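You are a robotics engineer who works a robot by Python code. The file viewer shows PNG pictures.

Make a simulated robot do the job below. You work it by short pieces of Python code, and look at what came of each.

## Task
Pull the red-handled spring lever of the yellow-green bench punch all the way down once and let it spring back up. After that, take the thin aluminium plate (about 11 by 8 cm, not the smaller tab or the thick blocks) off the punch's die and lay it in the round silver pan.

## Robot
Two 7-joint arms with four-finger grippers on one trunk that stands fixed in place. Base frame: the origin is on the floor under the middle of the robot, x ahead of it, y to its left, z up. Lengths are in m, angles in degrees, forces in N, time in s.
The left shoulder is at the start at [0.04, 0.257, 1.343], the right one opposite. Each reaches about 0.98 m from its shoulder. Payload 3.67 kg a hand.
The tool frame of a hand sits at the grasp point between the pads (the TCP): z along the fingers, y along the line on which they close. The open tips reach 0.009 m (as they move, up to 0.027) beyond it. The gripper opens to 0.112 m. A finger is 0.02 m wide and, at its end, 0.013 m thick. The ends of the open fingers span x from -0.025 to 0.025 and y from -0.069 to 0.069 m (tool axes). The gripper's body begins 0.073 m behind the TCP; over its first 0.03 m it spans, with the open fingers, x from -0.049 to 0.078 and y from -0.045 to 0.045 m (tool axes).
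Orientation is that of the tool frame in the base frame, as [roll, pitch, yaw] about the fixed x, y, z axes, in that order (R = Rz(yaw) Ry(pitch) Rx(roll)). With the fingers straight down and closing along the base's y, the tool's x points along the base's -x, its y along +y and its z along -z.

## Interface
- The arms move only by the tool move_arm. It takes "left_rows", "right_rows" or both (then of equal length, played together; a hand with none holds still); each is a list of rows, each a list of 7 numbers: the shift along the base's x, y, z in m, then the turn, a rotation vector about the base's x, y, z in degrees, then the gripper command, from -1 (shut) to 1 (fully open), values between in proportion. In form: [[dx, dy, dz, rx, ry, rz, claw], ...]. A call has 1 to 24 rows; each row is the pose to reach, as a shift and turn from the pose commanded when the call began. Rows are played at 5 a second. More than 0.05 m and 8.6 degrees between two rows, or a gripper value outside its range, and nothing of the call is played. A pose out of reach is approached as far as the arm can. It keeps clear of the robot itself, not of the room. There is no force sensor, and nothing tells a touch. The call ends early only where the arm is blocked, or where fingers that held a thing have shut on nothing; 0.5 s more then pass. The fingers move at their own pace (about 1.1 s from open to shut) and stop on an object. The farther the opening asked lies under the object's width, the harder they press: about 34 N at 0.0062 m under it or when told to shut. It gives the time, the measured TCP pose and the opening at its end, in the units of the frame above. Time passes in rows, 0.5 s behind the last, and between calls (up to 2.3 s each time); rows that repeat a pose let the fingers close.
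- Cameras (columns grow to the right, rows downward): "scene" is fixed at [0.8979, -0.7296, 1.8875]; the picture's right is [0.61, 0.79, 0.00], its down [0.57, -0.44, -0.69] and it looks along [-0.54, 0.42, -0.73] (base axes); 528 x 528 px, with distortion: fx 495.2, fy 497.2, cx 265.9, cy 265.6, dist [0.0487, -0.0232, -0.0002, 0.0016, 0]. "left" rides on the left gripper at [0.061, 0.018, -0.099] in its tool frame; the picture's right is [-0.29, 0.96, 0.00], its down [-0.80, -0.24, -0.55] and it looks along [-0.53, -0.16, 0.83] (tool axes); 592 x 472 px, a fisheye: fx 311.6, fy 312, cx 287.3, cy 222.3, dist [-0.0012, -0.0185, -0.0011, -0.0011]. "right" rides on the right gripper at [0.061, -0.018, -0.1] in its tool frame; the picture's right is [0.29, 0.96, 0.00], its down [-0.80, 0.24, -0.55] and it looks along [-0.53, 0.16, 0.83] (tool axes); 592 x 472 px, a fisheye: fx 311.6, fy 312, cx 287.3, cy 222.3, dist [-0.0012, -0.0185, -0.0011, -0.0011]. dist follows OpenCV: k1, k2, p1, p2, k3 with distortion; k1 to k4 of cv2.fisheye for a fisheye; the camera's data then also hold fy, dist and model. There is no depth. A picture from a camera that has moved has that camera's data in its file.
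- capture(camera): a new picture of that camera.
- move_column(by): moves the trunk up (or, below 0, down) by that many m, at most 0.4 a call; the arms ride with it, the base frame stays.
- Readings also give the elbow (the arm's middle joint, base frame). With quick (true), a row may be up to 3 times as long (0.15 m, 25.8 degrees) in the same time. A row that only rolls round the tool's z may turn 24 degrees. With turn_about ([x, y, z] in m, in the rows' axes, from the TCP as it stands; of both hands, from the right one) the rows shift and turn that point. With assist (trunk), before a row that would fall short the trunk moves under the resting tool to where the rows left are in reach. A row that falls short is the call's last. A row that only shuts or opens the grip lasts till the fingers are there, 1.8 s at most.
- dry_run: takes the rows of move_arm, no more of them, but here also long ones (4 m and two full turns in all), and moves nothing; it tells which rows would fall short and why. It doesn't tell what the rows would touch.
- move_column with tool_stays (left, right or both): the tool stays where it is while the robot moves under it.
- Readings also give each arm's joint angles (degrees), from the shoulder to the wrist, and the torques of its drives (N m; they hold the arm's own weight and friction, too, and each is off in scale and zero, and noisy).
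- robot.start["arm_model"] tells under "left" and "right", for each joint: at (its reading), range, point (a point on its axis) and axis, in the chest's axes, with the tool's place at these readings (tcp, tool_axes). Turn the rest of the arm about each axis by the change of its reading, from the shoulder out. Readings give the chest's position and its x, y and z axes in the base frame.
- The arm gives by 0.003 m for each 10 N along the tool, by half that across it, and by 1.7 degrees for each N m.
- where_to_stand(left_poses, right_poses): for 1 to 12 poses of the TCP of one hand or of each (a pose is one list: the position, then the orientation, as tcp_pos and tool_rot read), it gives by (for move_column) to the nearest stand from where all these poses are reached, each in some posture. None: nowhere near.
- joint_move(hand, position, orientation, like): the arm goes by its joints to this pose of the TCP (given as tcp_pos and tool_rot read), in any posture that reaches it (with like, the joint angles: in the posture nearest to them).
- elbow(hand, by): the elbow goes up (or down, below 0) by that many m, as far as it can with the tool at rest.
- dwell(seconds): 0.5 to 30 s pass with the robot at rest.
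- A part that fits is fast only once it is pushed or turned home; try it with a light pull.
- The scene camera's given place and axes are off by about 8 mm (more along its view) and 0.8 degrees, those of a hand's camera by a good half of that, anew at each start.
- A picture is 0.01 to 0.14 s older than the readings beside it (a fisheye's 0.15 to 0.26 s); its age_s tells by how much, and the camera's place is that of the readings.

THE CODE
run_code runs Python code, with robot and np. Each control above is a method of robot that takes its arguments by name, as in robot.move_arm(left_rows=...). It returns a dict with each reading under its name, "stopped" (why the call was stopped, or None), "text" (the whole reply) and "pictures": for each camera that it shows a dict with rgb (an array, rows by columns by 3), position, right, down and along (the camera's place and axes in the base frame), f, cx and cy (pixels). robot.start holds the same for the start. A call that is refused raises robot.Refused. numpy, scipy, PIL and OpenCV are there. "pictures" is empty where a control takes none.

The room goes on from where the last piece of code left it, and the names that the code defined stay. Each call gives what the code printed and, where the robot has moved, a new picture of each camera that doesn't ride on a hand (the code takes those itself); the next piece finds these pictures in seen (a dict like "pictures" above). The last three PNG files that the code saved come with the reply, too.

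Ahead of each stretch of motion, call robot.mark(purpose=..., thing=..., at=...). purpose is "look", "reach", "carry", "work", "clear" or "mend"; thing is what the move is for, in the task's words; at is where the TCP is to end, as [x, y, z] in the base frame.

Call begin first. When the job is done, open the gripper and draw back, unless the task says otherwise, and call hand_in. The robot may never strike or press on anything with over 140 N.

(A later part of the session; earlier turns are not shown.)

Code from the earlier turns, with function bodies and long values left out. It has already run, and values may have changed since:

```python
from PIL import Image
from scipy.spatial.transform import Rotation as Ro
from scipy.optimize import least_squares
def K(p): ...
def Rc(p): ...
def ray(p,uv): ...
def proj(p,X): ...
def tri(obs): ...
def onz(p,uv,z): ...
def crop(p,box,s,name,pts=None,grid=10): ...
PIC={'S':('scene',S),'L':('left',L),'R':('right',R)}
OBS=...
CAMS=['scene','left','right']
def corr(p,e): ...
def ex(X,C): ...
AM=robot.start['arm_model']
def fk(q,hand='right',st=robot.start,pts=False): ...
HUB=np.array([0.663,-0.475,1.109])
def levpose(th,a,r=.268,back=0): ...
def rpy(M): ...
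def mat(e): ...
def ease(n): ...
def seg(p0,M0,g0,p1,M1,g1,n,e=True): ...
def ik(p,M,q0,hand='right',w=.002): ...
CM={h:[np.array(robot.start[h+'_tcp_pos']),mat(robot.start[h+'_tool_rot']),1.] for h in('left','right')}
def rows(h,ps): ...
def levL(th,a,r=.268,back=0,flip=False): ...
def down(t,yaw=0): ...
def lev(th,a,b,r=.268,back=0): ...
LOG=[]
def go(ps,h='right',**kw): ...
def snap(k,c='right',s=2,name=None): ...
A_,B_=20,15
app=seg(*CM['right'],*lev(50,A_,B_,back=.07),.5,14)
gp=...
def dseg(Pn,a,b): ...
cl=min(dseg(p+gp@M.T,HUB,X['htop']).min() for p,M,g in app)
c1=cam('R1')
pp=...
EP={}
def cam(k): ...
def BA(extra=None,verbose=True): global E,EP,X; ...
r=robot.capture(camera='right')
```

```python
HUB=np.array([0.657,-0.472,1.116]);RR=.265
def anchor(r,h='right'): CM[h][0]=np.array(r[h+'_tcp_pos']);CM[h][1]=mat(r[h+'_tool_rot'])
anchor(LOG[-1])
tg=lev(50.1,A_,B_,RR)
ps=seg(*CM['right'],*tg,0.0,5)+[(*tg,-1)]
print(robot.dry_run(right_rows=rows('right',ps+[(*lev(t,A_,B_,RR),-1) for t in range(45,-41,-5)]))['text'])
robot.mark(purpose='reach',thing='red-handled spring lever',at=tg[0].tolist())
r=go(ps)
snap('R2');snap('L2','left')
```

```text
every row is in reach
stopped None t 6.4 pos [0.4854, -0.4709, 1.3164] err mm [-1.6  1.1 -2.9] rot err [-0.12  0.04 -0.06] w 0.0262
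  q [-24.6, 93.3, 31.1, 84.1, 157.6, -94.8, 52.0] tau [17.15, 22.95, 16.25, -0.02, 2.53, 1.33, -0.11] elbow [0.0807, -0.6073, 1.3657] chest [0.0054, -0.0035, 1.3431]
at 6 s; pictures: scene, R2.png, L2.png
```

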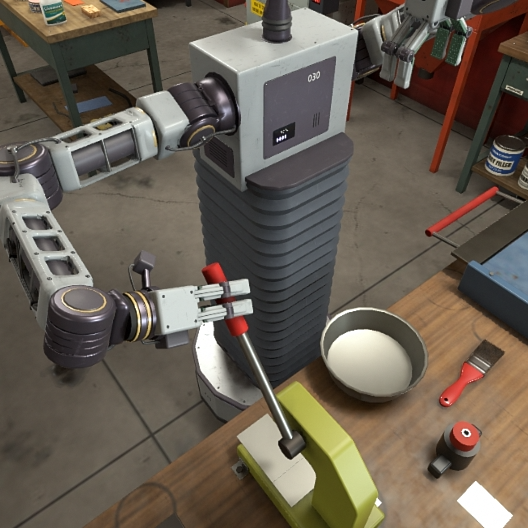

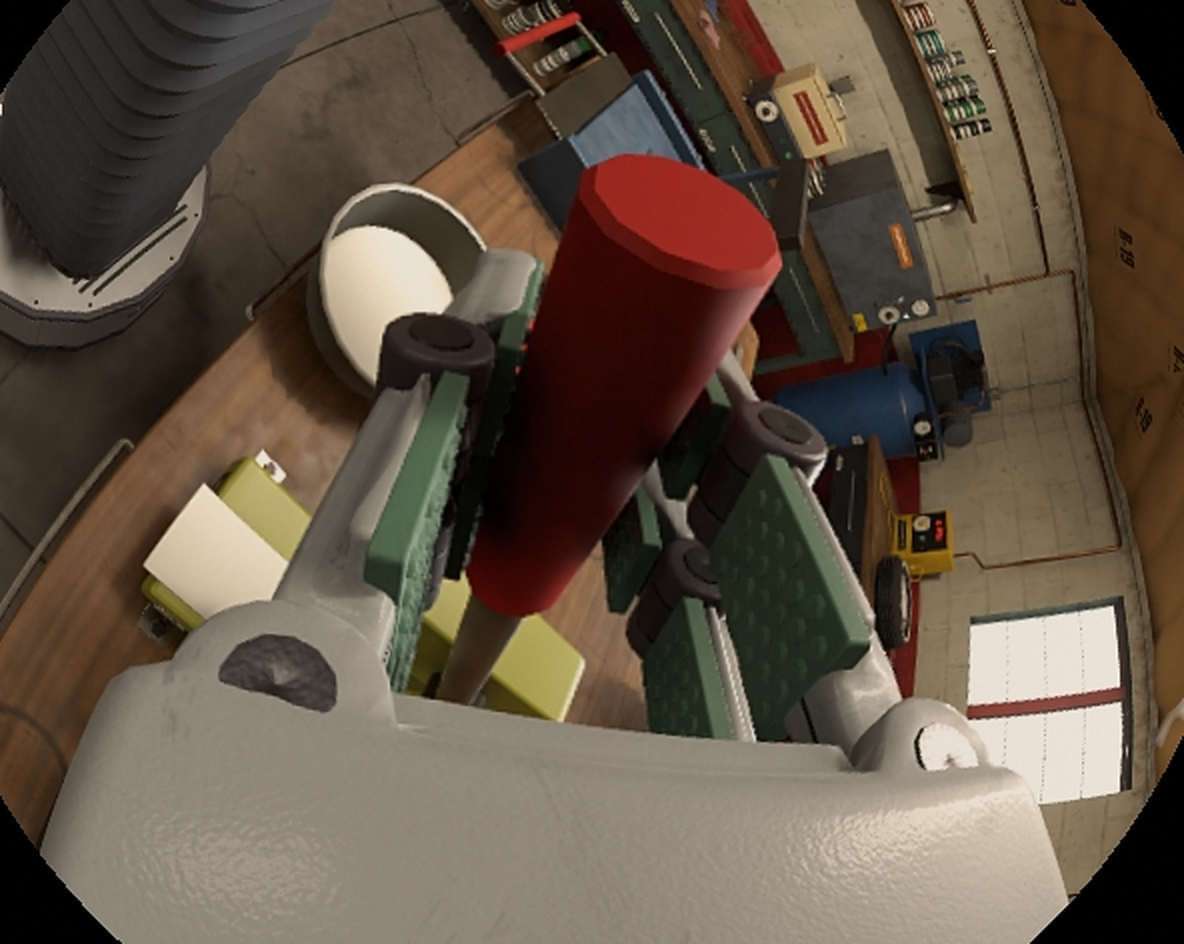

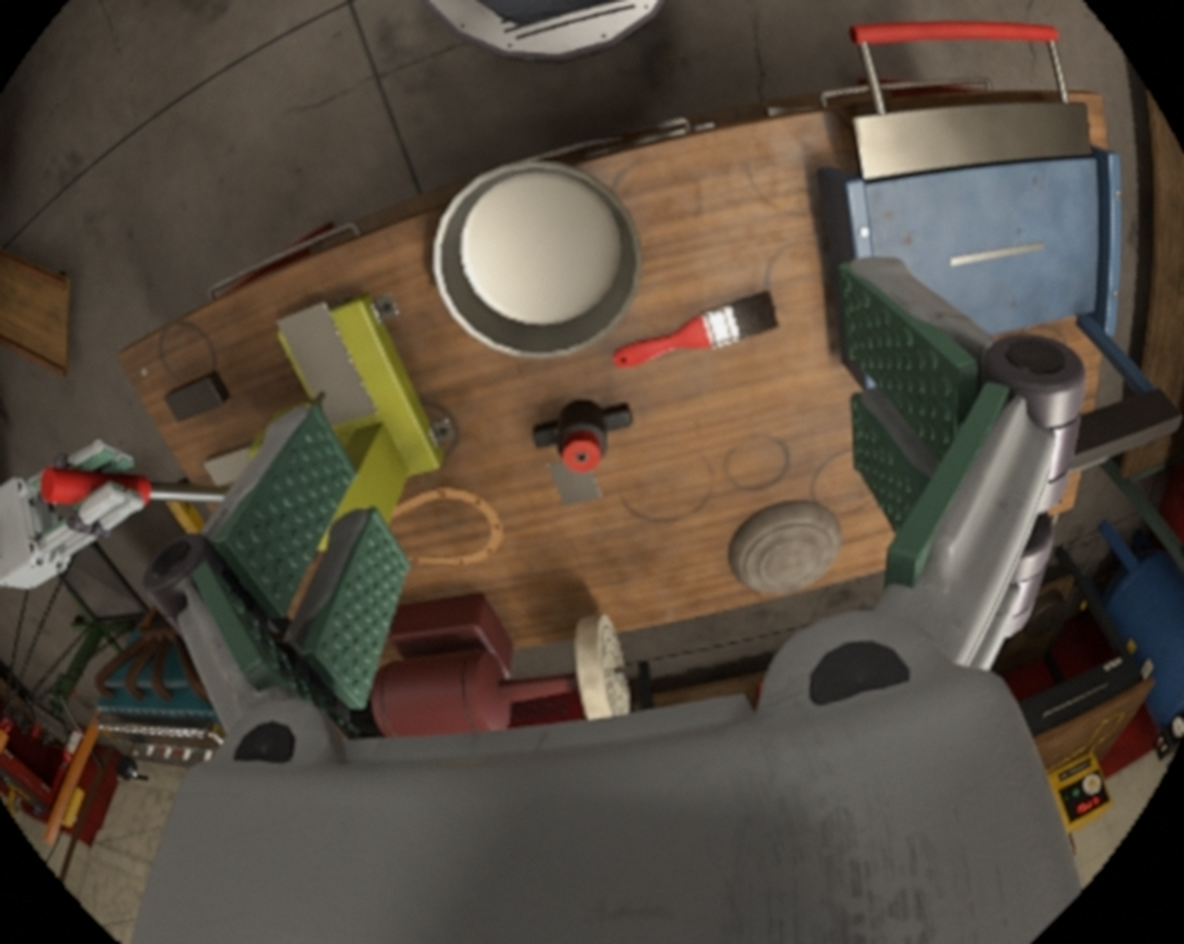

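```python
def axes(q,st,hand='right'):
    m=AM[hand];Rm=np.eye(3);t=np.zeros(3);J=[];A=[]
    for i in range(7):
        p=np.array(m['point'][i]);a=np.array(m['axis'][i]);a=a/np.linalg.norm(a)
        J.append(Rm@p+t);A.append(Rm@a)
        Ri=Ro.from_rotvec(a*np.radians(q[i]-m['at'][i])).as_matrix()
        t=t+Rm@(p-Ri@p);Rm=Rm@Ri
    return np.array(J),np.array(A),Rm@np.array(m['tcp'])+t
def report(r):
    p=np.array(r['right_tcp_pos']);d=p-HUB;th=np.arctan2(d[2],-d[0])
    J,A,tc=axes(r['right_joint angles'],r);Jv=np.cross(A,tc-J)
    n=np.array([np.sin(th),0,np.cos(th)]);u=np.array([-np.cos(th),0,np.sin(th)])
    e=p-CM['right'][0]
    print('angle',round(np.degrees(th),2),'r',round(np.hypot(d[0],d[2]),4),'lag mm',round(e@n*1000,1),'radial',round(e@u*1000,1))
    print('  torque per 10N down',(-Jv@n*10).round(2))
    z=mat(r['right_tool_rot'])[:,2]
    F=np.linalg.solve(np.array([Jv[4],Jv[5],z]),np.r_[np.array(r['right_joint torques'])[4:6]-Jv[4:6,2]*7,0])
    print('  wrist force: tangential down',round(-F@n,1),'radial',round(F@u,1))
report(LOG[0]);report(LOG[1])
def arc(t0,t1,n,g=-1,e=True): return [(*lev(t0+(t1-t0)*s,A_,B_,RR),g) for s in (ease(n) if e else np.arange(1,n+1)/n)]
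ps=arc(50.1,15,10)
robot.mark(purpose='work',thing='red-handled spring lever',at=ps[-1][0].tolist())
r=go(ps);report(r)
snap('R3');snap('L3','left')
crop(cam('L3'),(110,130,245,260),8,'c.png',proj(cam('L3'),[X['ram']-[0,0,k*.01] for k in range(8)]))
```

```text
angle 53.34 r 0.2862 lag mm 15.0 radial 21.6
  torque per 10N down [-2.58 -2.49 -2.74  0.93 -1.18 -1.78 -0.  ]
  wrist force: tangential down -0.2 radial 0.1
angle 49.43 r 0.2638 lag mm -3.1 radial -1.2
  torque per 10N down [-3.04 -1.91 -3.08  1.3  -1.16 -1.8  -0.  ]
  wrist force: tangential down -7.1 radial 0.6
stopped None t 8.8 pos [0.4025, -0.4716, 1.1876] err mm [1.5 0.4 3. ] rot err [-0.26 -0.2  -0.73] w 0.0262
  q [-27.3, 51.7, 45.6, 104.3, 129.9, -92.9, 27.0] tau [4.79, 18.2, 7.44, 6.61, 1.11, -1.17, -0.21] elbow [-0.0314, -0.548, 1.1551] chest [0.0047, -0.0033, 1.3419]
angle 15.71 r 0.2644 lag mm 3.3 radial -0.6
  torque per 10N down [-3.86 -2.08 -3.3  -1.28 -1.79 -1.19 -0.  ]
  wrist force: tangential down 5.0 radial 5.5
at 9 s; pictures: scene, R3.png, L3.png, c.png
```

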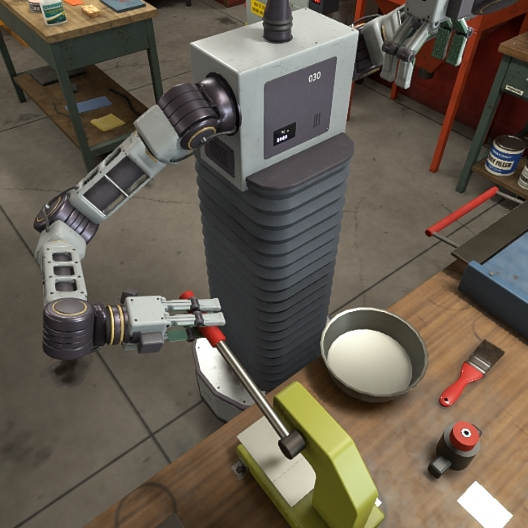

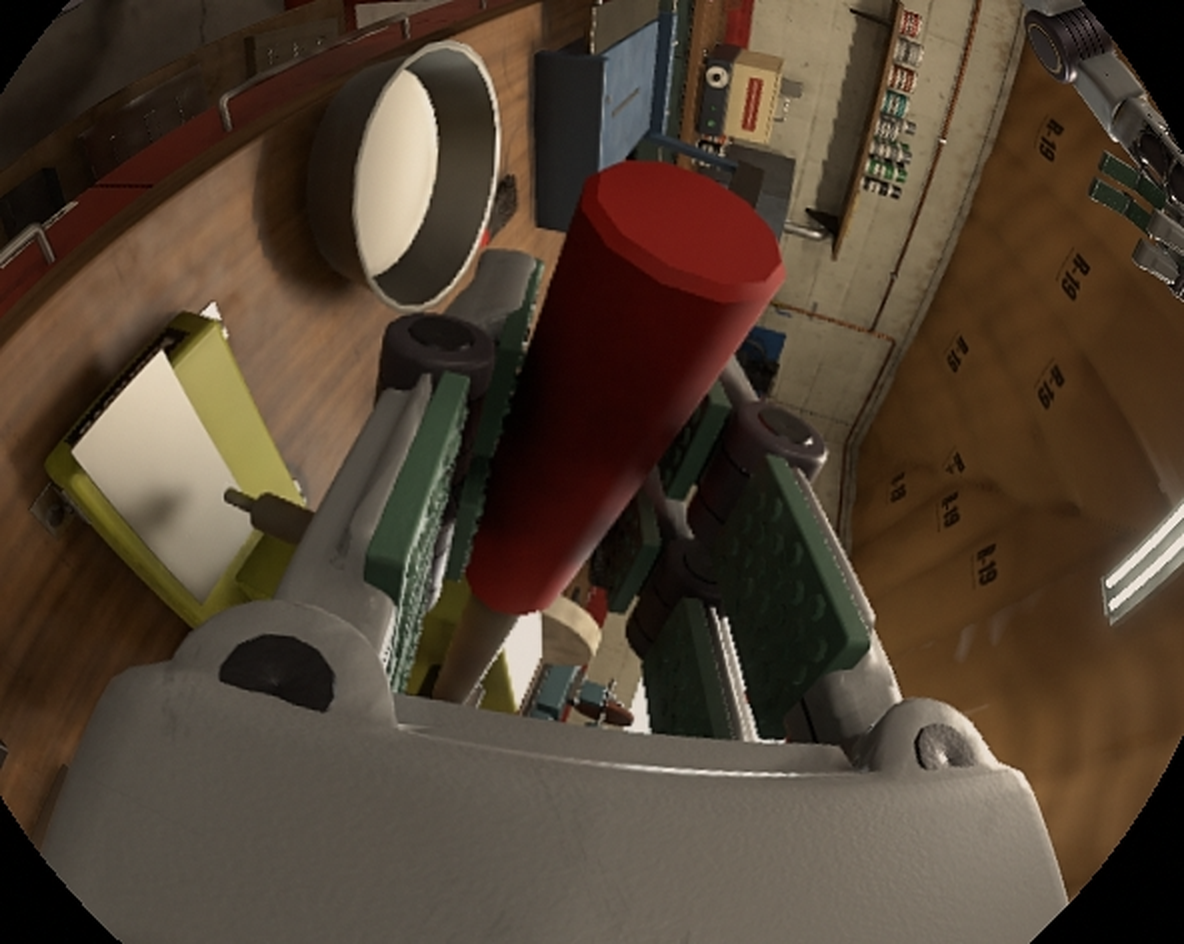

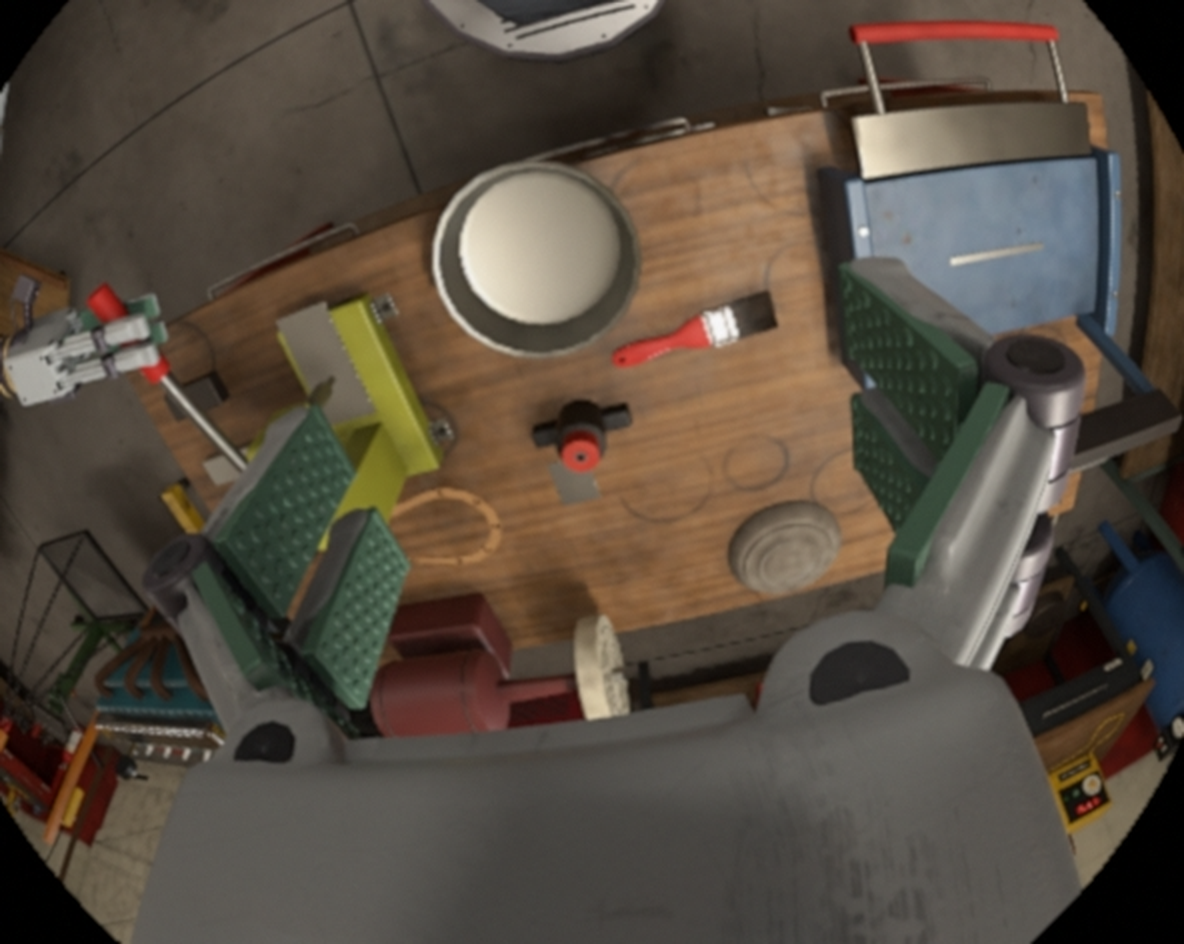

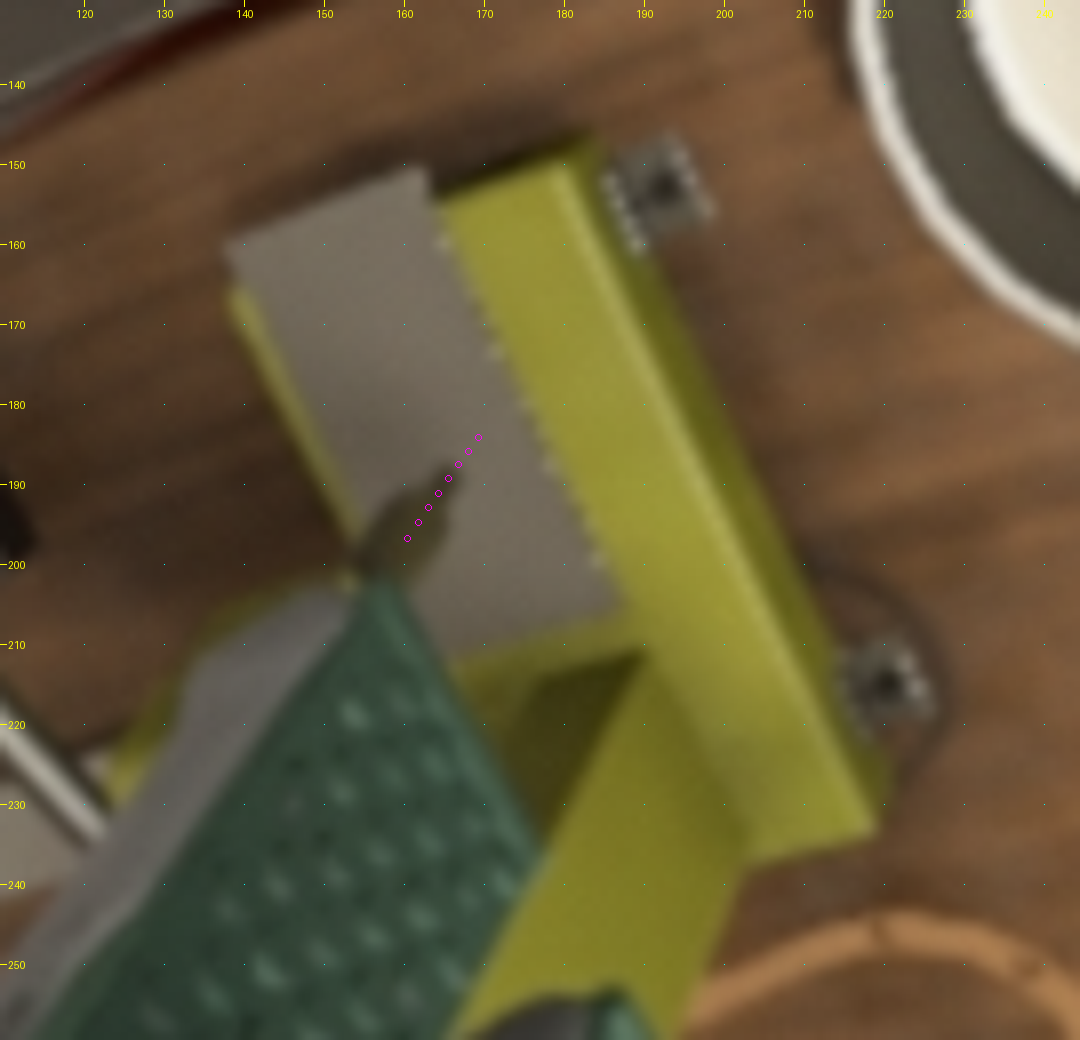

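```python
c=cam('R3');pp=proj(c,[X['ram']-[0,0,k*.01] for k in range(8)]+[X[k] for k in('pl_a','pl_b','die_far','bolt','bolt2')]);print(pp.round(1))
crop(c,(10,145,165,320),7,'a.png',pp)
c=cam('R2');pp=proj(c,[X[k] for k in('pl_a','pl_b','bolt','bolt2')]);print(pp.round(1))
crop(c,(60,215,165,330),9,'b.png',pp)
```

```text
[[132.6 254.1]
 [126.7 251.3]
 [121.1 248.7]
 [115.6 246.1]
 [110.3 243.5]
 [105.2 241. ]
 [100.3 238.6]
 [ 95.5 236.3]
 [ 32.3 221.8]
 [ 77.7 170.7]
 [ 97.8 298.5]
 [ 25.6 254.5]
 [105.4 161.1]]
[[ 70.3 280.3]
 [100.7 239. ]
 [ 78.4 312. ]
 [133.8 232.2]]
at 9 s; pictures: a.png, b.png
```

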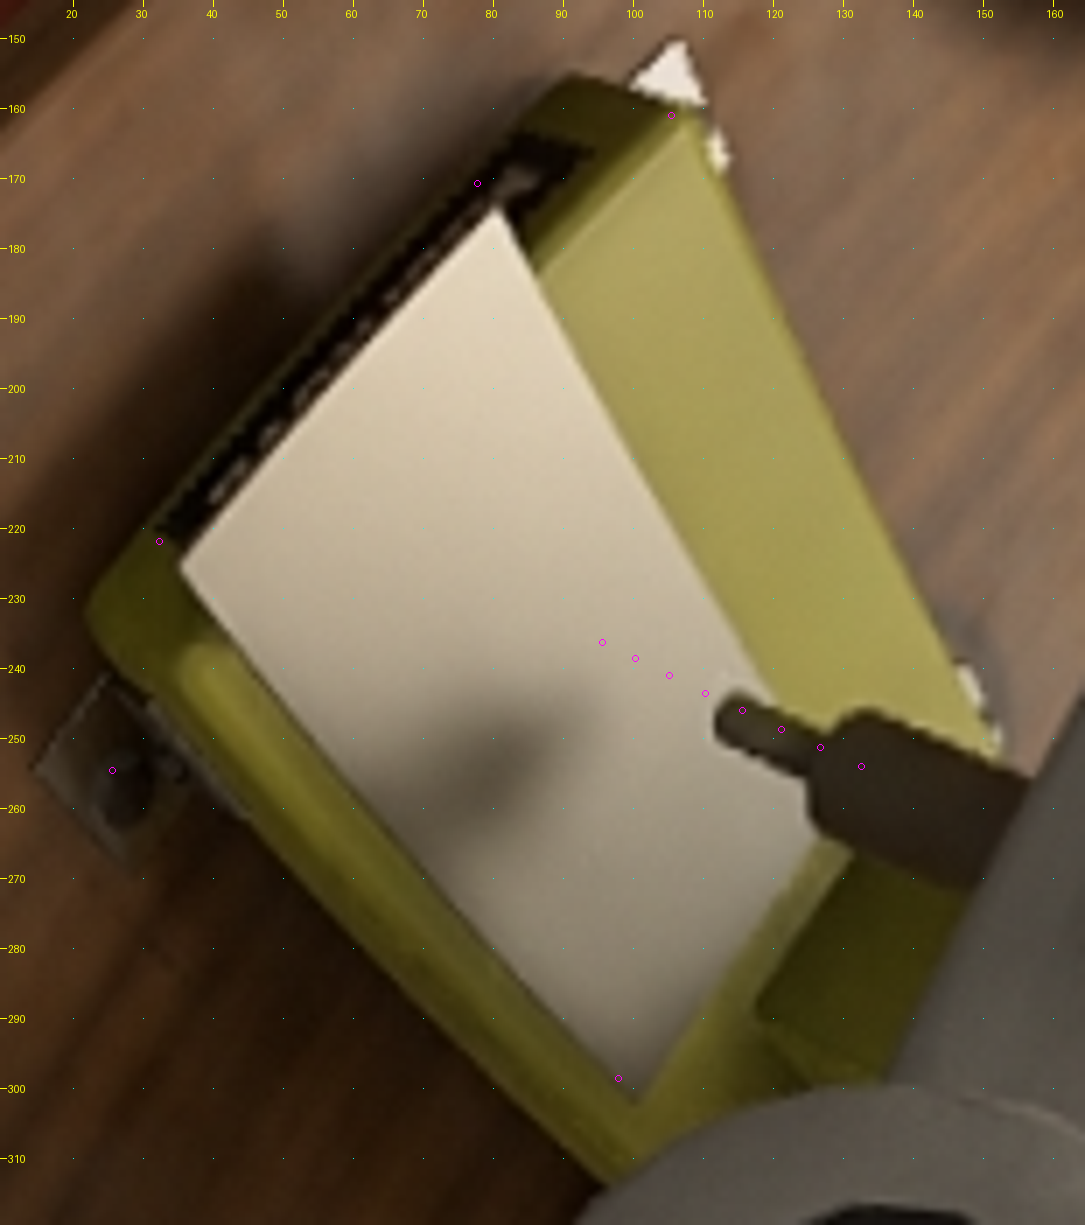

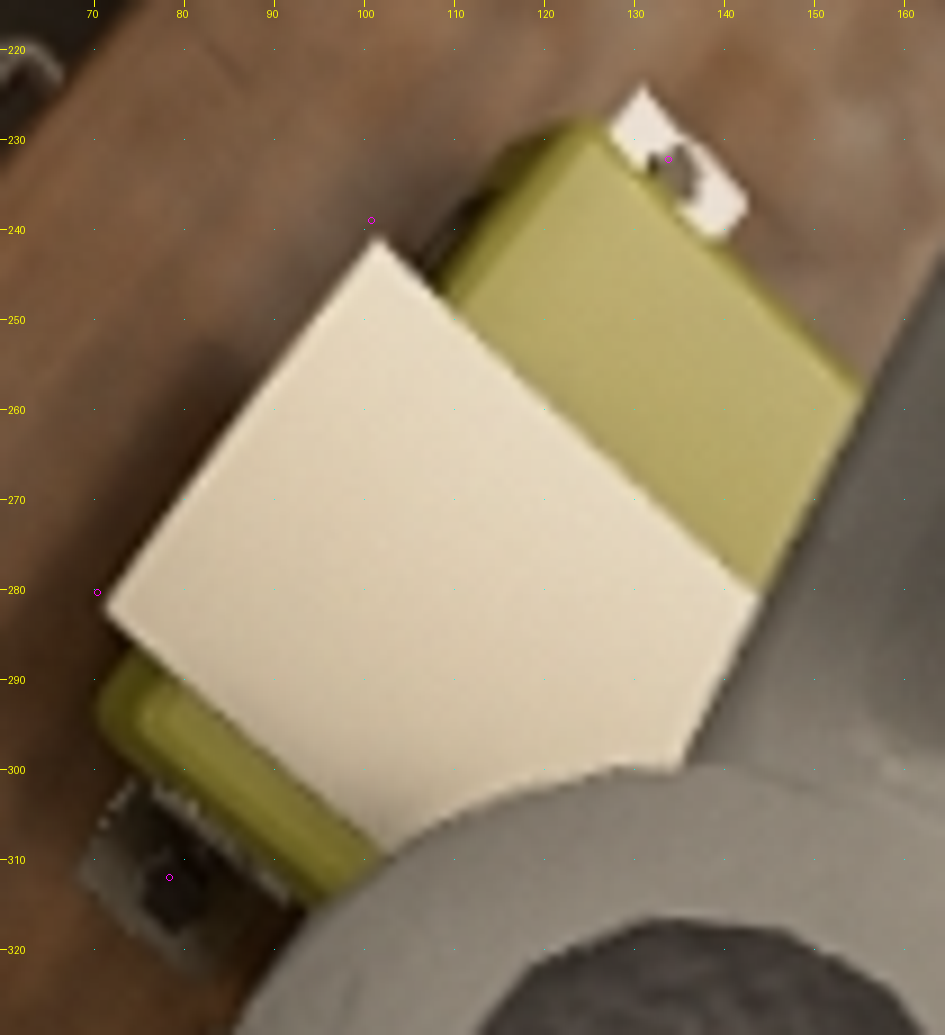

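```python
ps=arc(15,1,6)
robot.mark(purpose='work',thing='red-handled spring lever',at=ps[-1][0].tolist())
r=go(ps);report(r)
snap('R4')
c=cam('R4');pp=proj(c,[X['ram']-[0,0,k*.01] for k in range(8)]+[X[k] for k in('pl_a','pl_b','die_far','die_far2','bolt','bolt2')]);print(pp.round(1))
crop(c,(10,125,185,310),6,'a.png',pp)
```

```text
stopped None t 10.3 pos [0.3935, -0.4711, 1.1236] err mm [1.5 0.9 3. ] rot err [-0.16 -0.33 -0.66] w 0.0262
  q [-26.2, 41.8, 42.7, 102.9, 125.2, -92.8, 8.0] tau [2.58, 17.03, 7.58, 4.83, 0.25, -1.21, -0.1] elbow [-0.0514, -0.5071, 1.111] chest [0.0055, -0.0027, 1.343]
angle 1.65 r 0.2636 lag mm 3.0 radial -1.4
  torque per 10N down [-3.56 -1.94 -3.03 -2.23 -2.08 -0.55 -0.  ]
  wrist force: tangential down 6.9 radial 5.6
[[132.3 242.1]
 [125.3 238. ]
 [118.6 234. ]
 [112.  230. ]
 [105.7 226.1]
 [ 99.5 222.3]
 [ 93.5 218.5]
 [ 87.8 214.9]
 [ 27.1 200.1]
 [ 83.2 142.9]
 [ 79.9 280.2]
 [112.7 236. ]
 [ 10.3 232.3]
 [106.7 130.5]]
at 10 s; pictures: scene, R4.png, a.png
```

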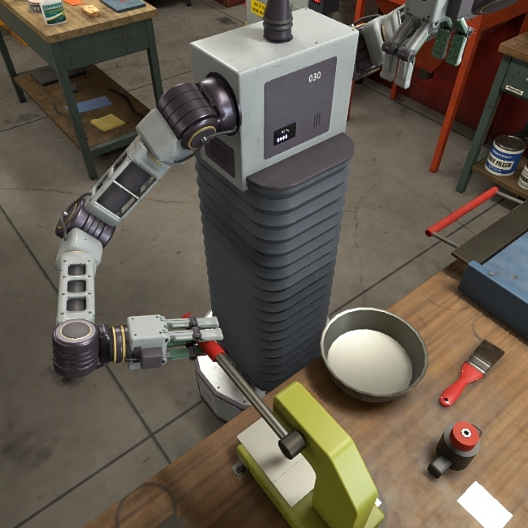

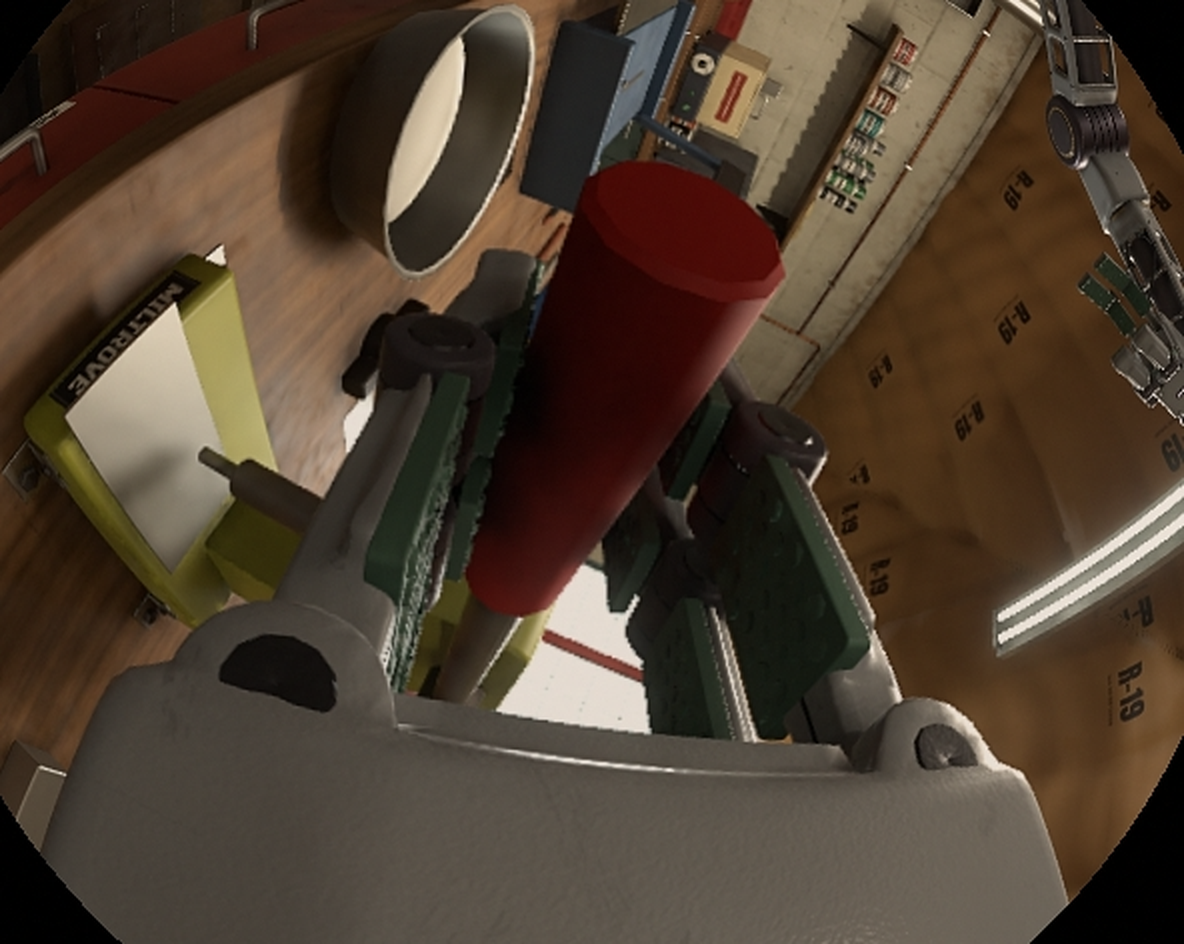

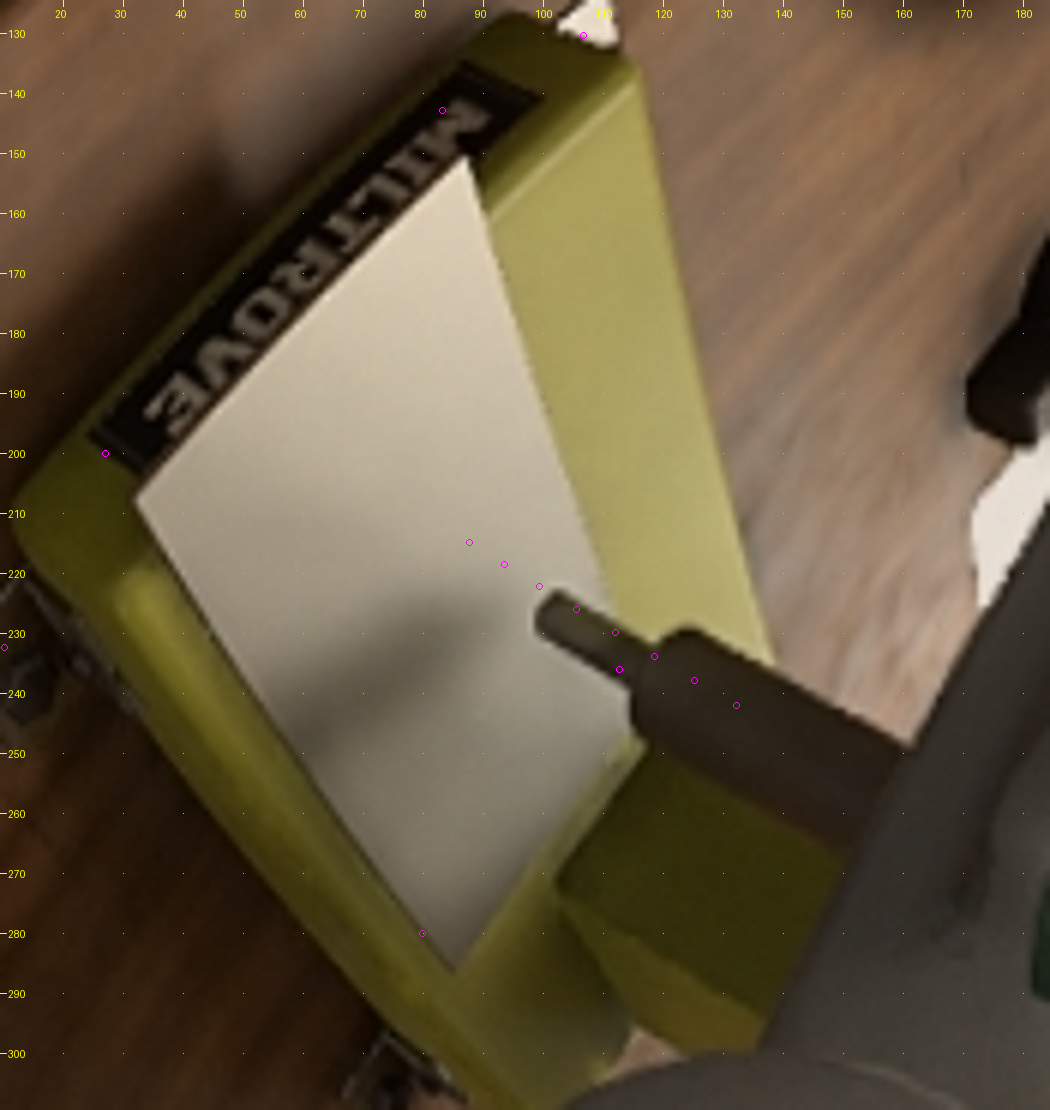

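```python
p=snap('R4b');print(np.abs(p['rgb'].astype(int)-PIC['R4'][1]['rgb']).mean(),p['position'],PIC['R4'][1]['position'])
OBS['pl_a'].update(R2=(71,282),R3=(35,225.6),R4=(31.7,207.6))
OBS['pl_b'].update(R2=(101.4,240.5),R3=(80.7,173.5),R4=(87.2,150))
OBS['die_far'].update(R3=(100.3,302.5),R4=(85.3,286.5))
OBS['bolt'].update(R2=(79,313.5),R3=(27.8,258))
OBS['bolt2'].update(R2=(134.3,234))
OBS['ram3']={'R3':(113.8,246.5),'L3':(165.7,189)}
BA(ex)
o,d=ray(cam('R4'),(101,225.8));print(o+d*(X['ram'][0]-o[0])/d[0],o+d*(X['ram'][1]-o[1])/d[1])
```

```text
5.235542878683768 [ 0.3023 -0.5442  1.1256] [ 0.3023 -0.5442  1.1256]
cost 33.51961809289584
scene [ 4.4 -1.4  9.6] [0.44 0.65 0.32]
left [-5.8 -2.1 -7.3] [ 0.08 -0.53 -0.4 ]
right [1.4 0.2 0.6] [-0.26  0.11  0.37]
R [-0.3  0.3  0. ] [-0.02 -0.07  0.01]
R1 [0.5 0.7 0.3] [-0.09  0.12 -0.02]
R2 [-0.1 -0.4 -0.1] [ 0.03 -0.02  0.02]
R3 [-0.1  0.2  0.2] [ 0.02  0.03 -0.05]
R4 [ 0.1 -0.9 -0.3] [ 0.04 -0.05  0.08]
pl_a [ 0.5085 -0.4869  0.9225] {'S': [-0.0, 0.0], 'R': [0.0, -0.1], 'L': [0.4, 0.0], 'R2': [-0.0, -0.1], 'R3': [-0.1, -0.1], 'R4': [0.0, 0.2]}
pl_b [ 0.5084 -0.4072  0.9224] {'S': [0.3, 0.1], 'R': [0.2, -0.1], 'L': [-0.5, 0.2], 'R2': [-0.0, 0.0], 'R3': [-0.3, 0.4], 'R4': [0.3, -0.4]}
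die_far [ 0.6776 -0.4872  0.9238] {'S': [-0.3, -0.0], 'R': [0.0, 0.3], 'R3': [0.6, -0.2], 'R4': [-0.5, 0.0]}
bolt [ 0.5532 -0.5136  0.8877] {'S': [0.2, -0.1], 'R': [-0.2, -0.0], 'R2': [-0.1, 0.1], 'R3': [-0.0, -0.0]}
bolt2 [ 0.5526 -0.3464  0.8877] {'L': [0.1, 0.3], 'R': [-0.2, -0.3], 'R2': [0.1, -0.2]}
valve [ 0.7925 -0.1503  0.974 ] {'S': [-0.2, -0.0], 'R': [-0.1, -0.0], 'L': [0.2, -0.3], 'R1': [0.4, 0.3]}
tab_a [ 0.8529 -0.2197  0.8812] {'S': [0.2, -0.0], 'R': [-0.3, 0.4], 'L': [-0.2, -0.7]}
tab_b [ 0.853  -0.1603  0.8813] {'S': [-0.2, 0.3], 'R': [0.4, 0.0], 'R1': [0.0, -0.1]}
tab_c [ 0.9331 -0.159   0.8812] {'S': [-0.2, 0.0], 'R': [-0.2, -0.1], 'L': [0.3, 0.4], 'R1': [0.1, -0.3]}
tab_d [ 0.9345 -0.2199  0.8812] {'R': [0.1, 0.0], 'L': [-0.1, 0.1]}
bhole [ 0.7114 -0.0715  0.8966] {'S': [0.1, -0.1], 'L': [-0.0, -0.1], 'R': [-0.2, 0.1]}
br1 [0.6683 0.1345 0.8918] {'S': [-0.1, 0.0], 'L': [0.1, 0.1]}
br2 [0.718  0.1383 0.894 ] {'S': [0.1, -0.0], 'L': [-0.1, -0.1]}
htop [ 0.4522 -0.4734  1.3609] {'S': [-0.6, -0.8], 'R': [0.3, 0.6], 'L': [0.1, 0.1], 'R1': [-0.3, 0.2]}
hbot [ 0.5233 -0.4749  1.2762] {'S': [0.4, 1.4], 'R': [-0.7, -0.9], 'L': [-0.4, -0.3], 'R1': [0.6, -0.5]}
hubend [ 0.6529 -0.4894  1.1211] {'S': [0.4, -0.6], 'R': [0.5, -0.0], 'R1': [-0.3, 0.9]}
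ram [ 0.6013 -0.4306  0.9904] {'R': [-0.1, 0.2], 'L': [-0.1, -0.3], 'R1': [-0.0, 0.0]}
die_far2 [ 0.6781 -0.4083  0.9232] {'R1': [-0.1, -0.1], 'L': [0.1, 0.2]}
ram3 [ 0.6008 -0.4301  0.9515] {'R3': [-0.0, -0.1], 'L3': [-0.1, 0.2]}
[ 0.60131112 -0.42998279  0.93530929] [ 0.59967535 -0.43059973  0.93635397]
at 10 s; pictures: R4b.png
```

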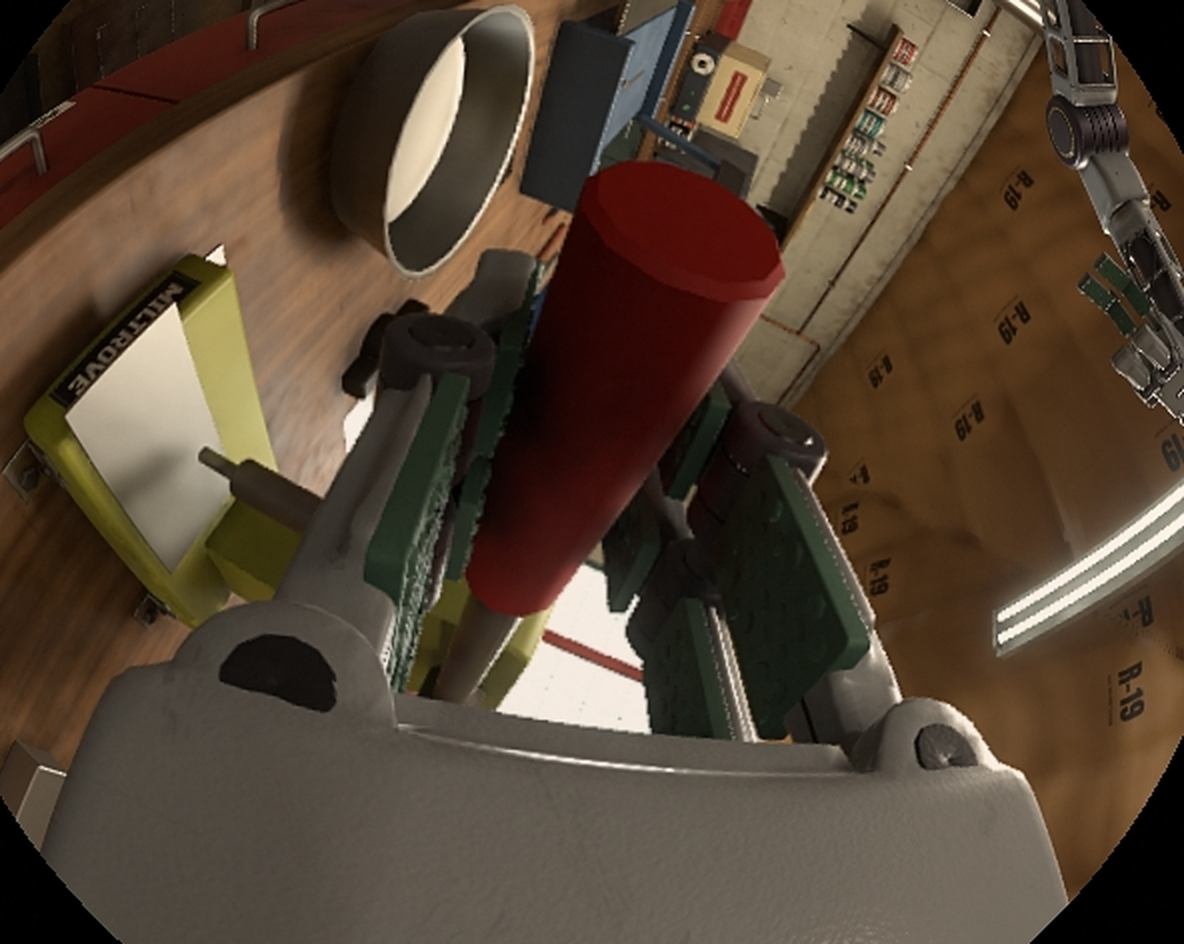

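```python
RR=.264
robot.mark(purpose='work',thing='red-handled spring lever',at=lev(-11,A_,B_,RR)[0].tolist())
TH=1
def lag(r):
    t=np.radians(TH);return (np.array(r['right_tcp_pos'])-CM['right'][0])@[np.sin(t),0,np.cos(t)]
for i,(t,n) in enumerate(((-7,4),(-9.5,2),(-11.5,2))):
    r=go(arc(TH,t,n));TH=t;report(r);snap(f'R5{i}',name='R5.png');last=f'R5{i}'
    if r['stopped'] or lag(r)>.0055: break
c=cam(last);pp=proj(c,[[*X['ram'][:2],.9228+k*.005] for k in range(4)]+[X[k] for k in('pl_a','pl_b','die_far','die_far2')]);print(pp.round(1))
crop(c,(10,105,185,290),6,'a.png',pp)
```

```text
stopped None t 11.5 pos [0.3961, -0.4719, 1.0878] err mm [1.1 0.1 4. ] rot err [ 0.11 -0.17 -0.35] w 0.0262
  q [-24.6, 38.3, 39.8, 99.4, 124.0, -92.6, -3.7] tau [1.71, 16.45, 6.34, 5.58, -0.5, -0.9, -0.24] elbow [-0.0472, -0.4918, 1.0901] chest [0.0037, -0.0002, 1.3423]
angle -6.17 r 0.2624 lag mm 3.8 radial -1.6
  torque per 10N down [-3.25 -1.84 -2.87 -2.56 -2.15 -0.12 -0.  ]
  wrist force: tangential down 9.0 radial 5.1
stopped None t 12.4 pos [0.3967, -0.4705, 1.0849] err mm [ 0.1  1.5 12.5] rot err [ 0.24  1.22 -0.34] w 0.0262
  q [-23.8, 38.1, 39.1, 98.3, 124.0, -92.8, -5.2] tau [-6.3, 10.16, -0.73, -0.68, -5.55, -0.21, -1.44] elbow [-0.0439, -0.4931, 1.0919] chest [0.0015, 0.0008, 1.3436]
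angle -6.81 r 0.2622 lag mm 12.4 radial -1.6
  torque per 10N down [-3.23 -1.85 -2.86 -2.6  -2.15 -0.07 -0.  ]
  wrist force: tangential down 31.1 radial 3.6
[[ 90.2 210. ]
 [ 93.5 212.4]
 [ 96.8 214.7]
 [100.2 217.1]
 [ 32.9 198.1]
 [ 96.3 135.1]
 [ 73.8 276.4]
 [108.6 229. ]]
at 12 s; pictures: scene, R5.png, a.png
```

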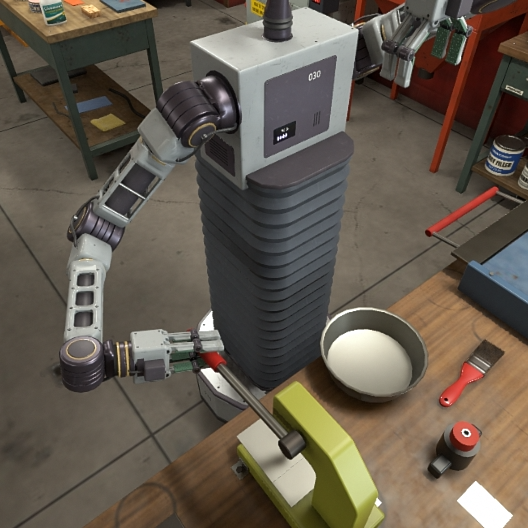

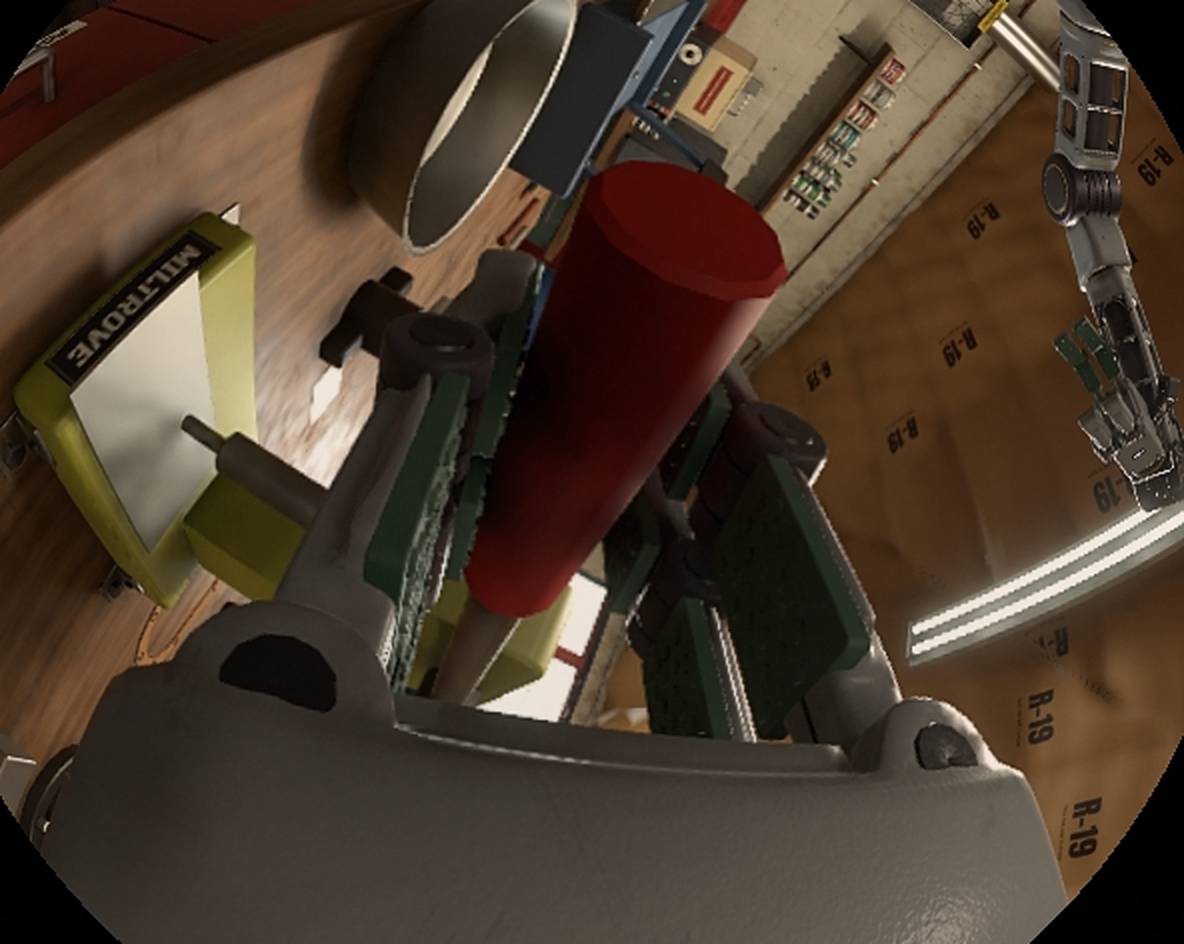

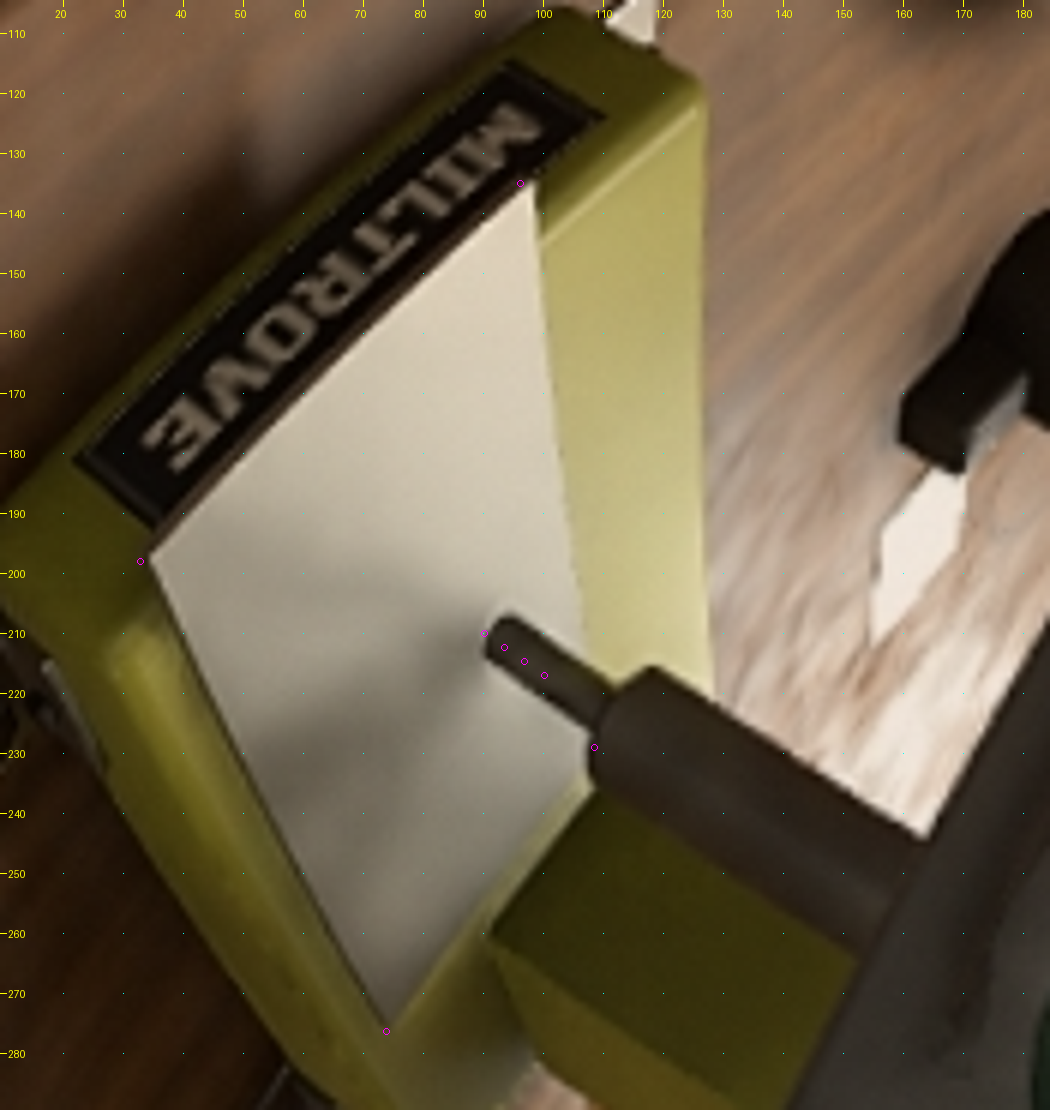

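```python
snap('S5','scene',name='t.png');snap('L5','left',name='t.png')
r=go(arc(TH,-11.3,2));TH=-11.3;report(r)
snap('S6','scene',name='t.png');snap('L6','left',name='t.png');snap('R6',name='t.png')
from scipy.ndimage import map_coordinates
def rodprof(k,a0,a1):
    c=cam(k);g=c['rgb'].astype(float).mean(2);an=np.arange(a0,a1,.02);out=[]
    for a in np.radians(an):
        rr=np.linspace(.12,.19,40);uv=proj(c,np.c_[X['hubend'][0]-rr*np.cos(a),np.full(40,-.4745),X['hubend'][2]+rr*np.sin(a)])
        out.append(map_coordinates(g,uv[:,::-1].T,order=1).mean())
    return an,np.array(out)
for k in('S5','S6','L5','L6'):
    an,v=rodprof(k,-12,-2);w=np.maximum(v-(v.max()+np.median(v))/2,0);print(k,(an*w).sum()/w.sum())
c=cam('R6');pp=proj(c,[[*X['ram'][:2],.9228+k*.005] for k in range(4)]+[X[k] for k in('pl_a','pl_b','die_far','die_far2')])
crop(c,(10,105,185,290),6,'a.png',pp)
```

```text
stopped None t 13.0 pos [0.397, -0.471, 1.0844] err mm [-1.1  1.  20.1] rot err [ 0.25  1.63 -0.31] w 0.0279
  q [-23.3, 37.8, 38.8, 97.7, 123.9, -92.9, -6.6] tau [-10.53, 7.39, -6.27, -5.5, -9.22, -0.4, -1.77] elbow [-0.0422, -0.4851, 1.0921] chest [0.0004, 0.0007, 1.3439]
angle -6.93 r 0.2619 lag mm 20.1 radial -1.3
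  torque per 10N down [-3.24 -1.87 -2.85 -2.62 -2.16 -0.05 -0.  ]
  wrist force: tangential down 47.3 radial 5.4
S5 -4.096091932080779
S6 -4.262550221239723
L5 -7.289220639107552
L6 -7.946437033542738
at 13 s; pictures: scene, t.png, a.png
```

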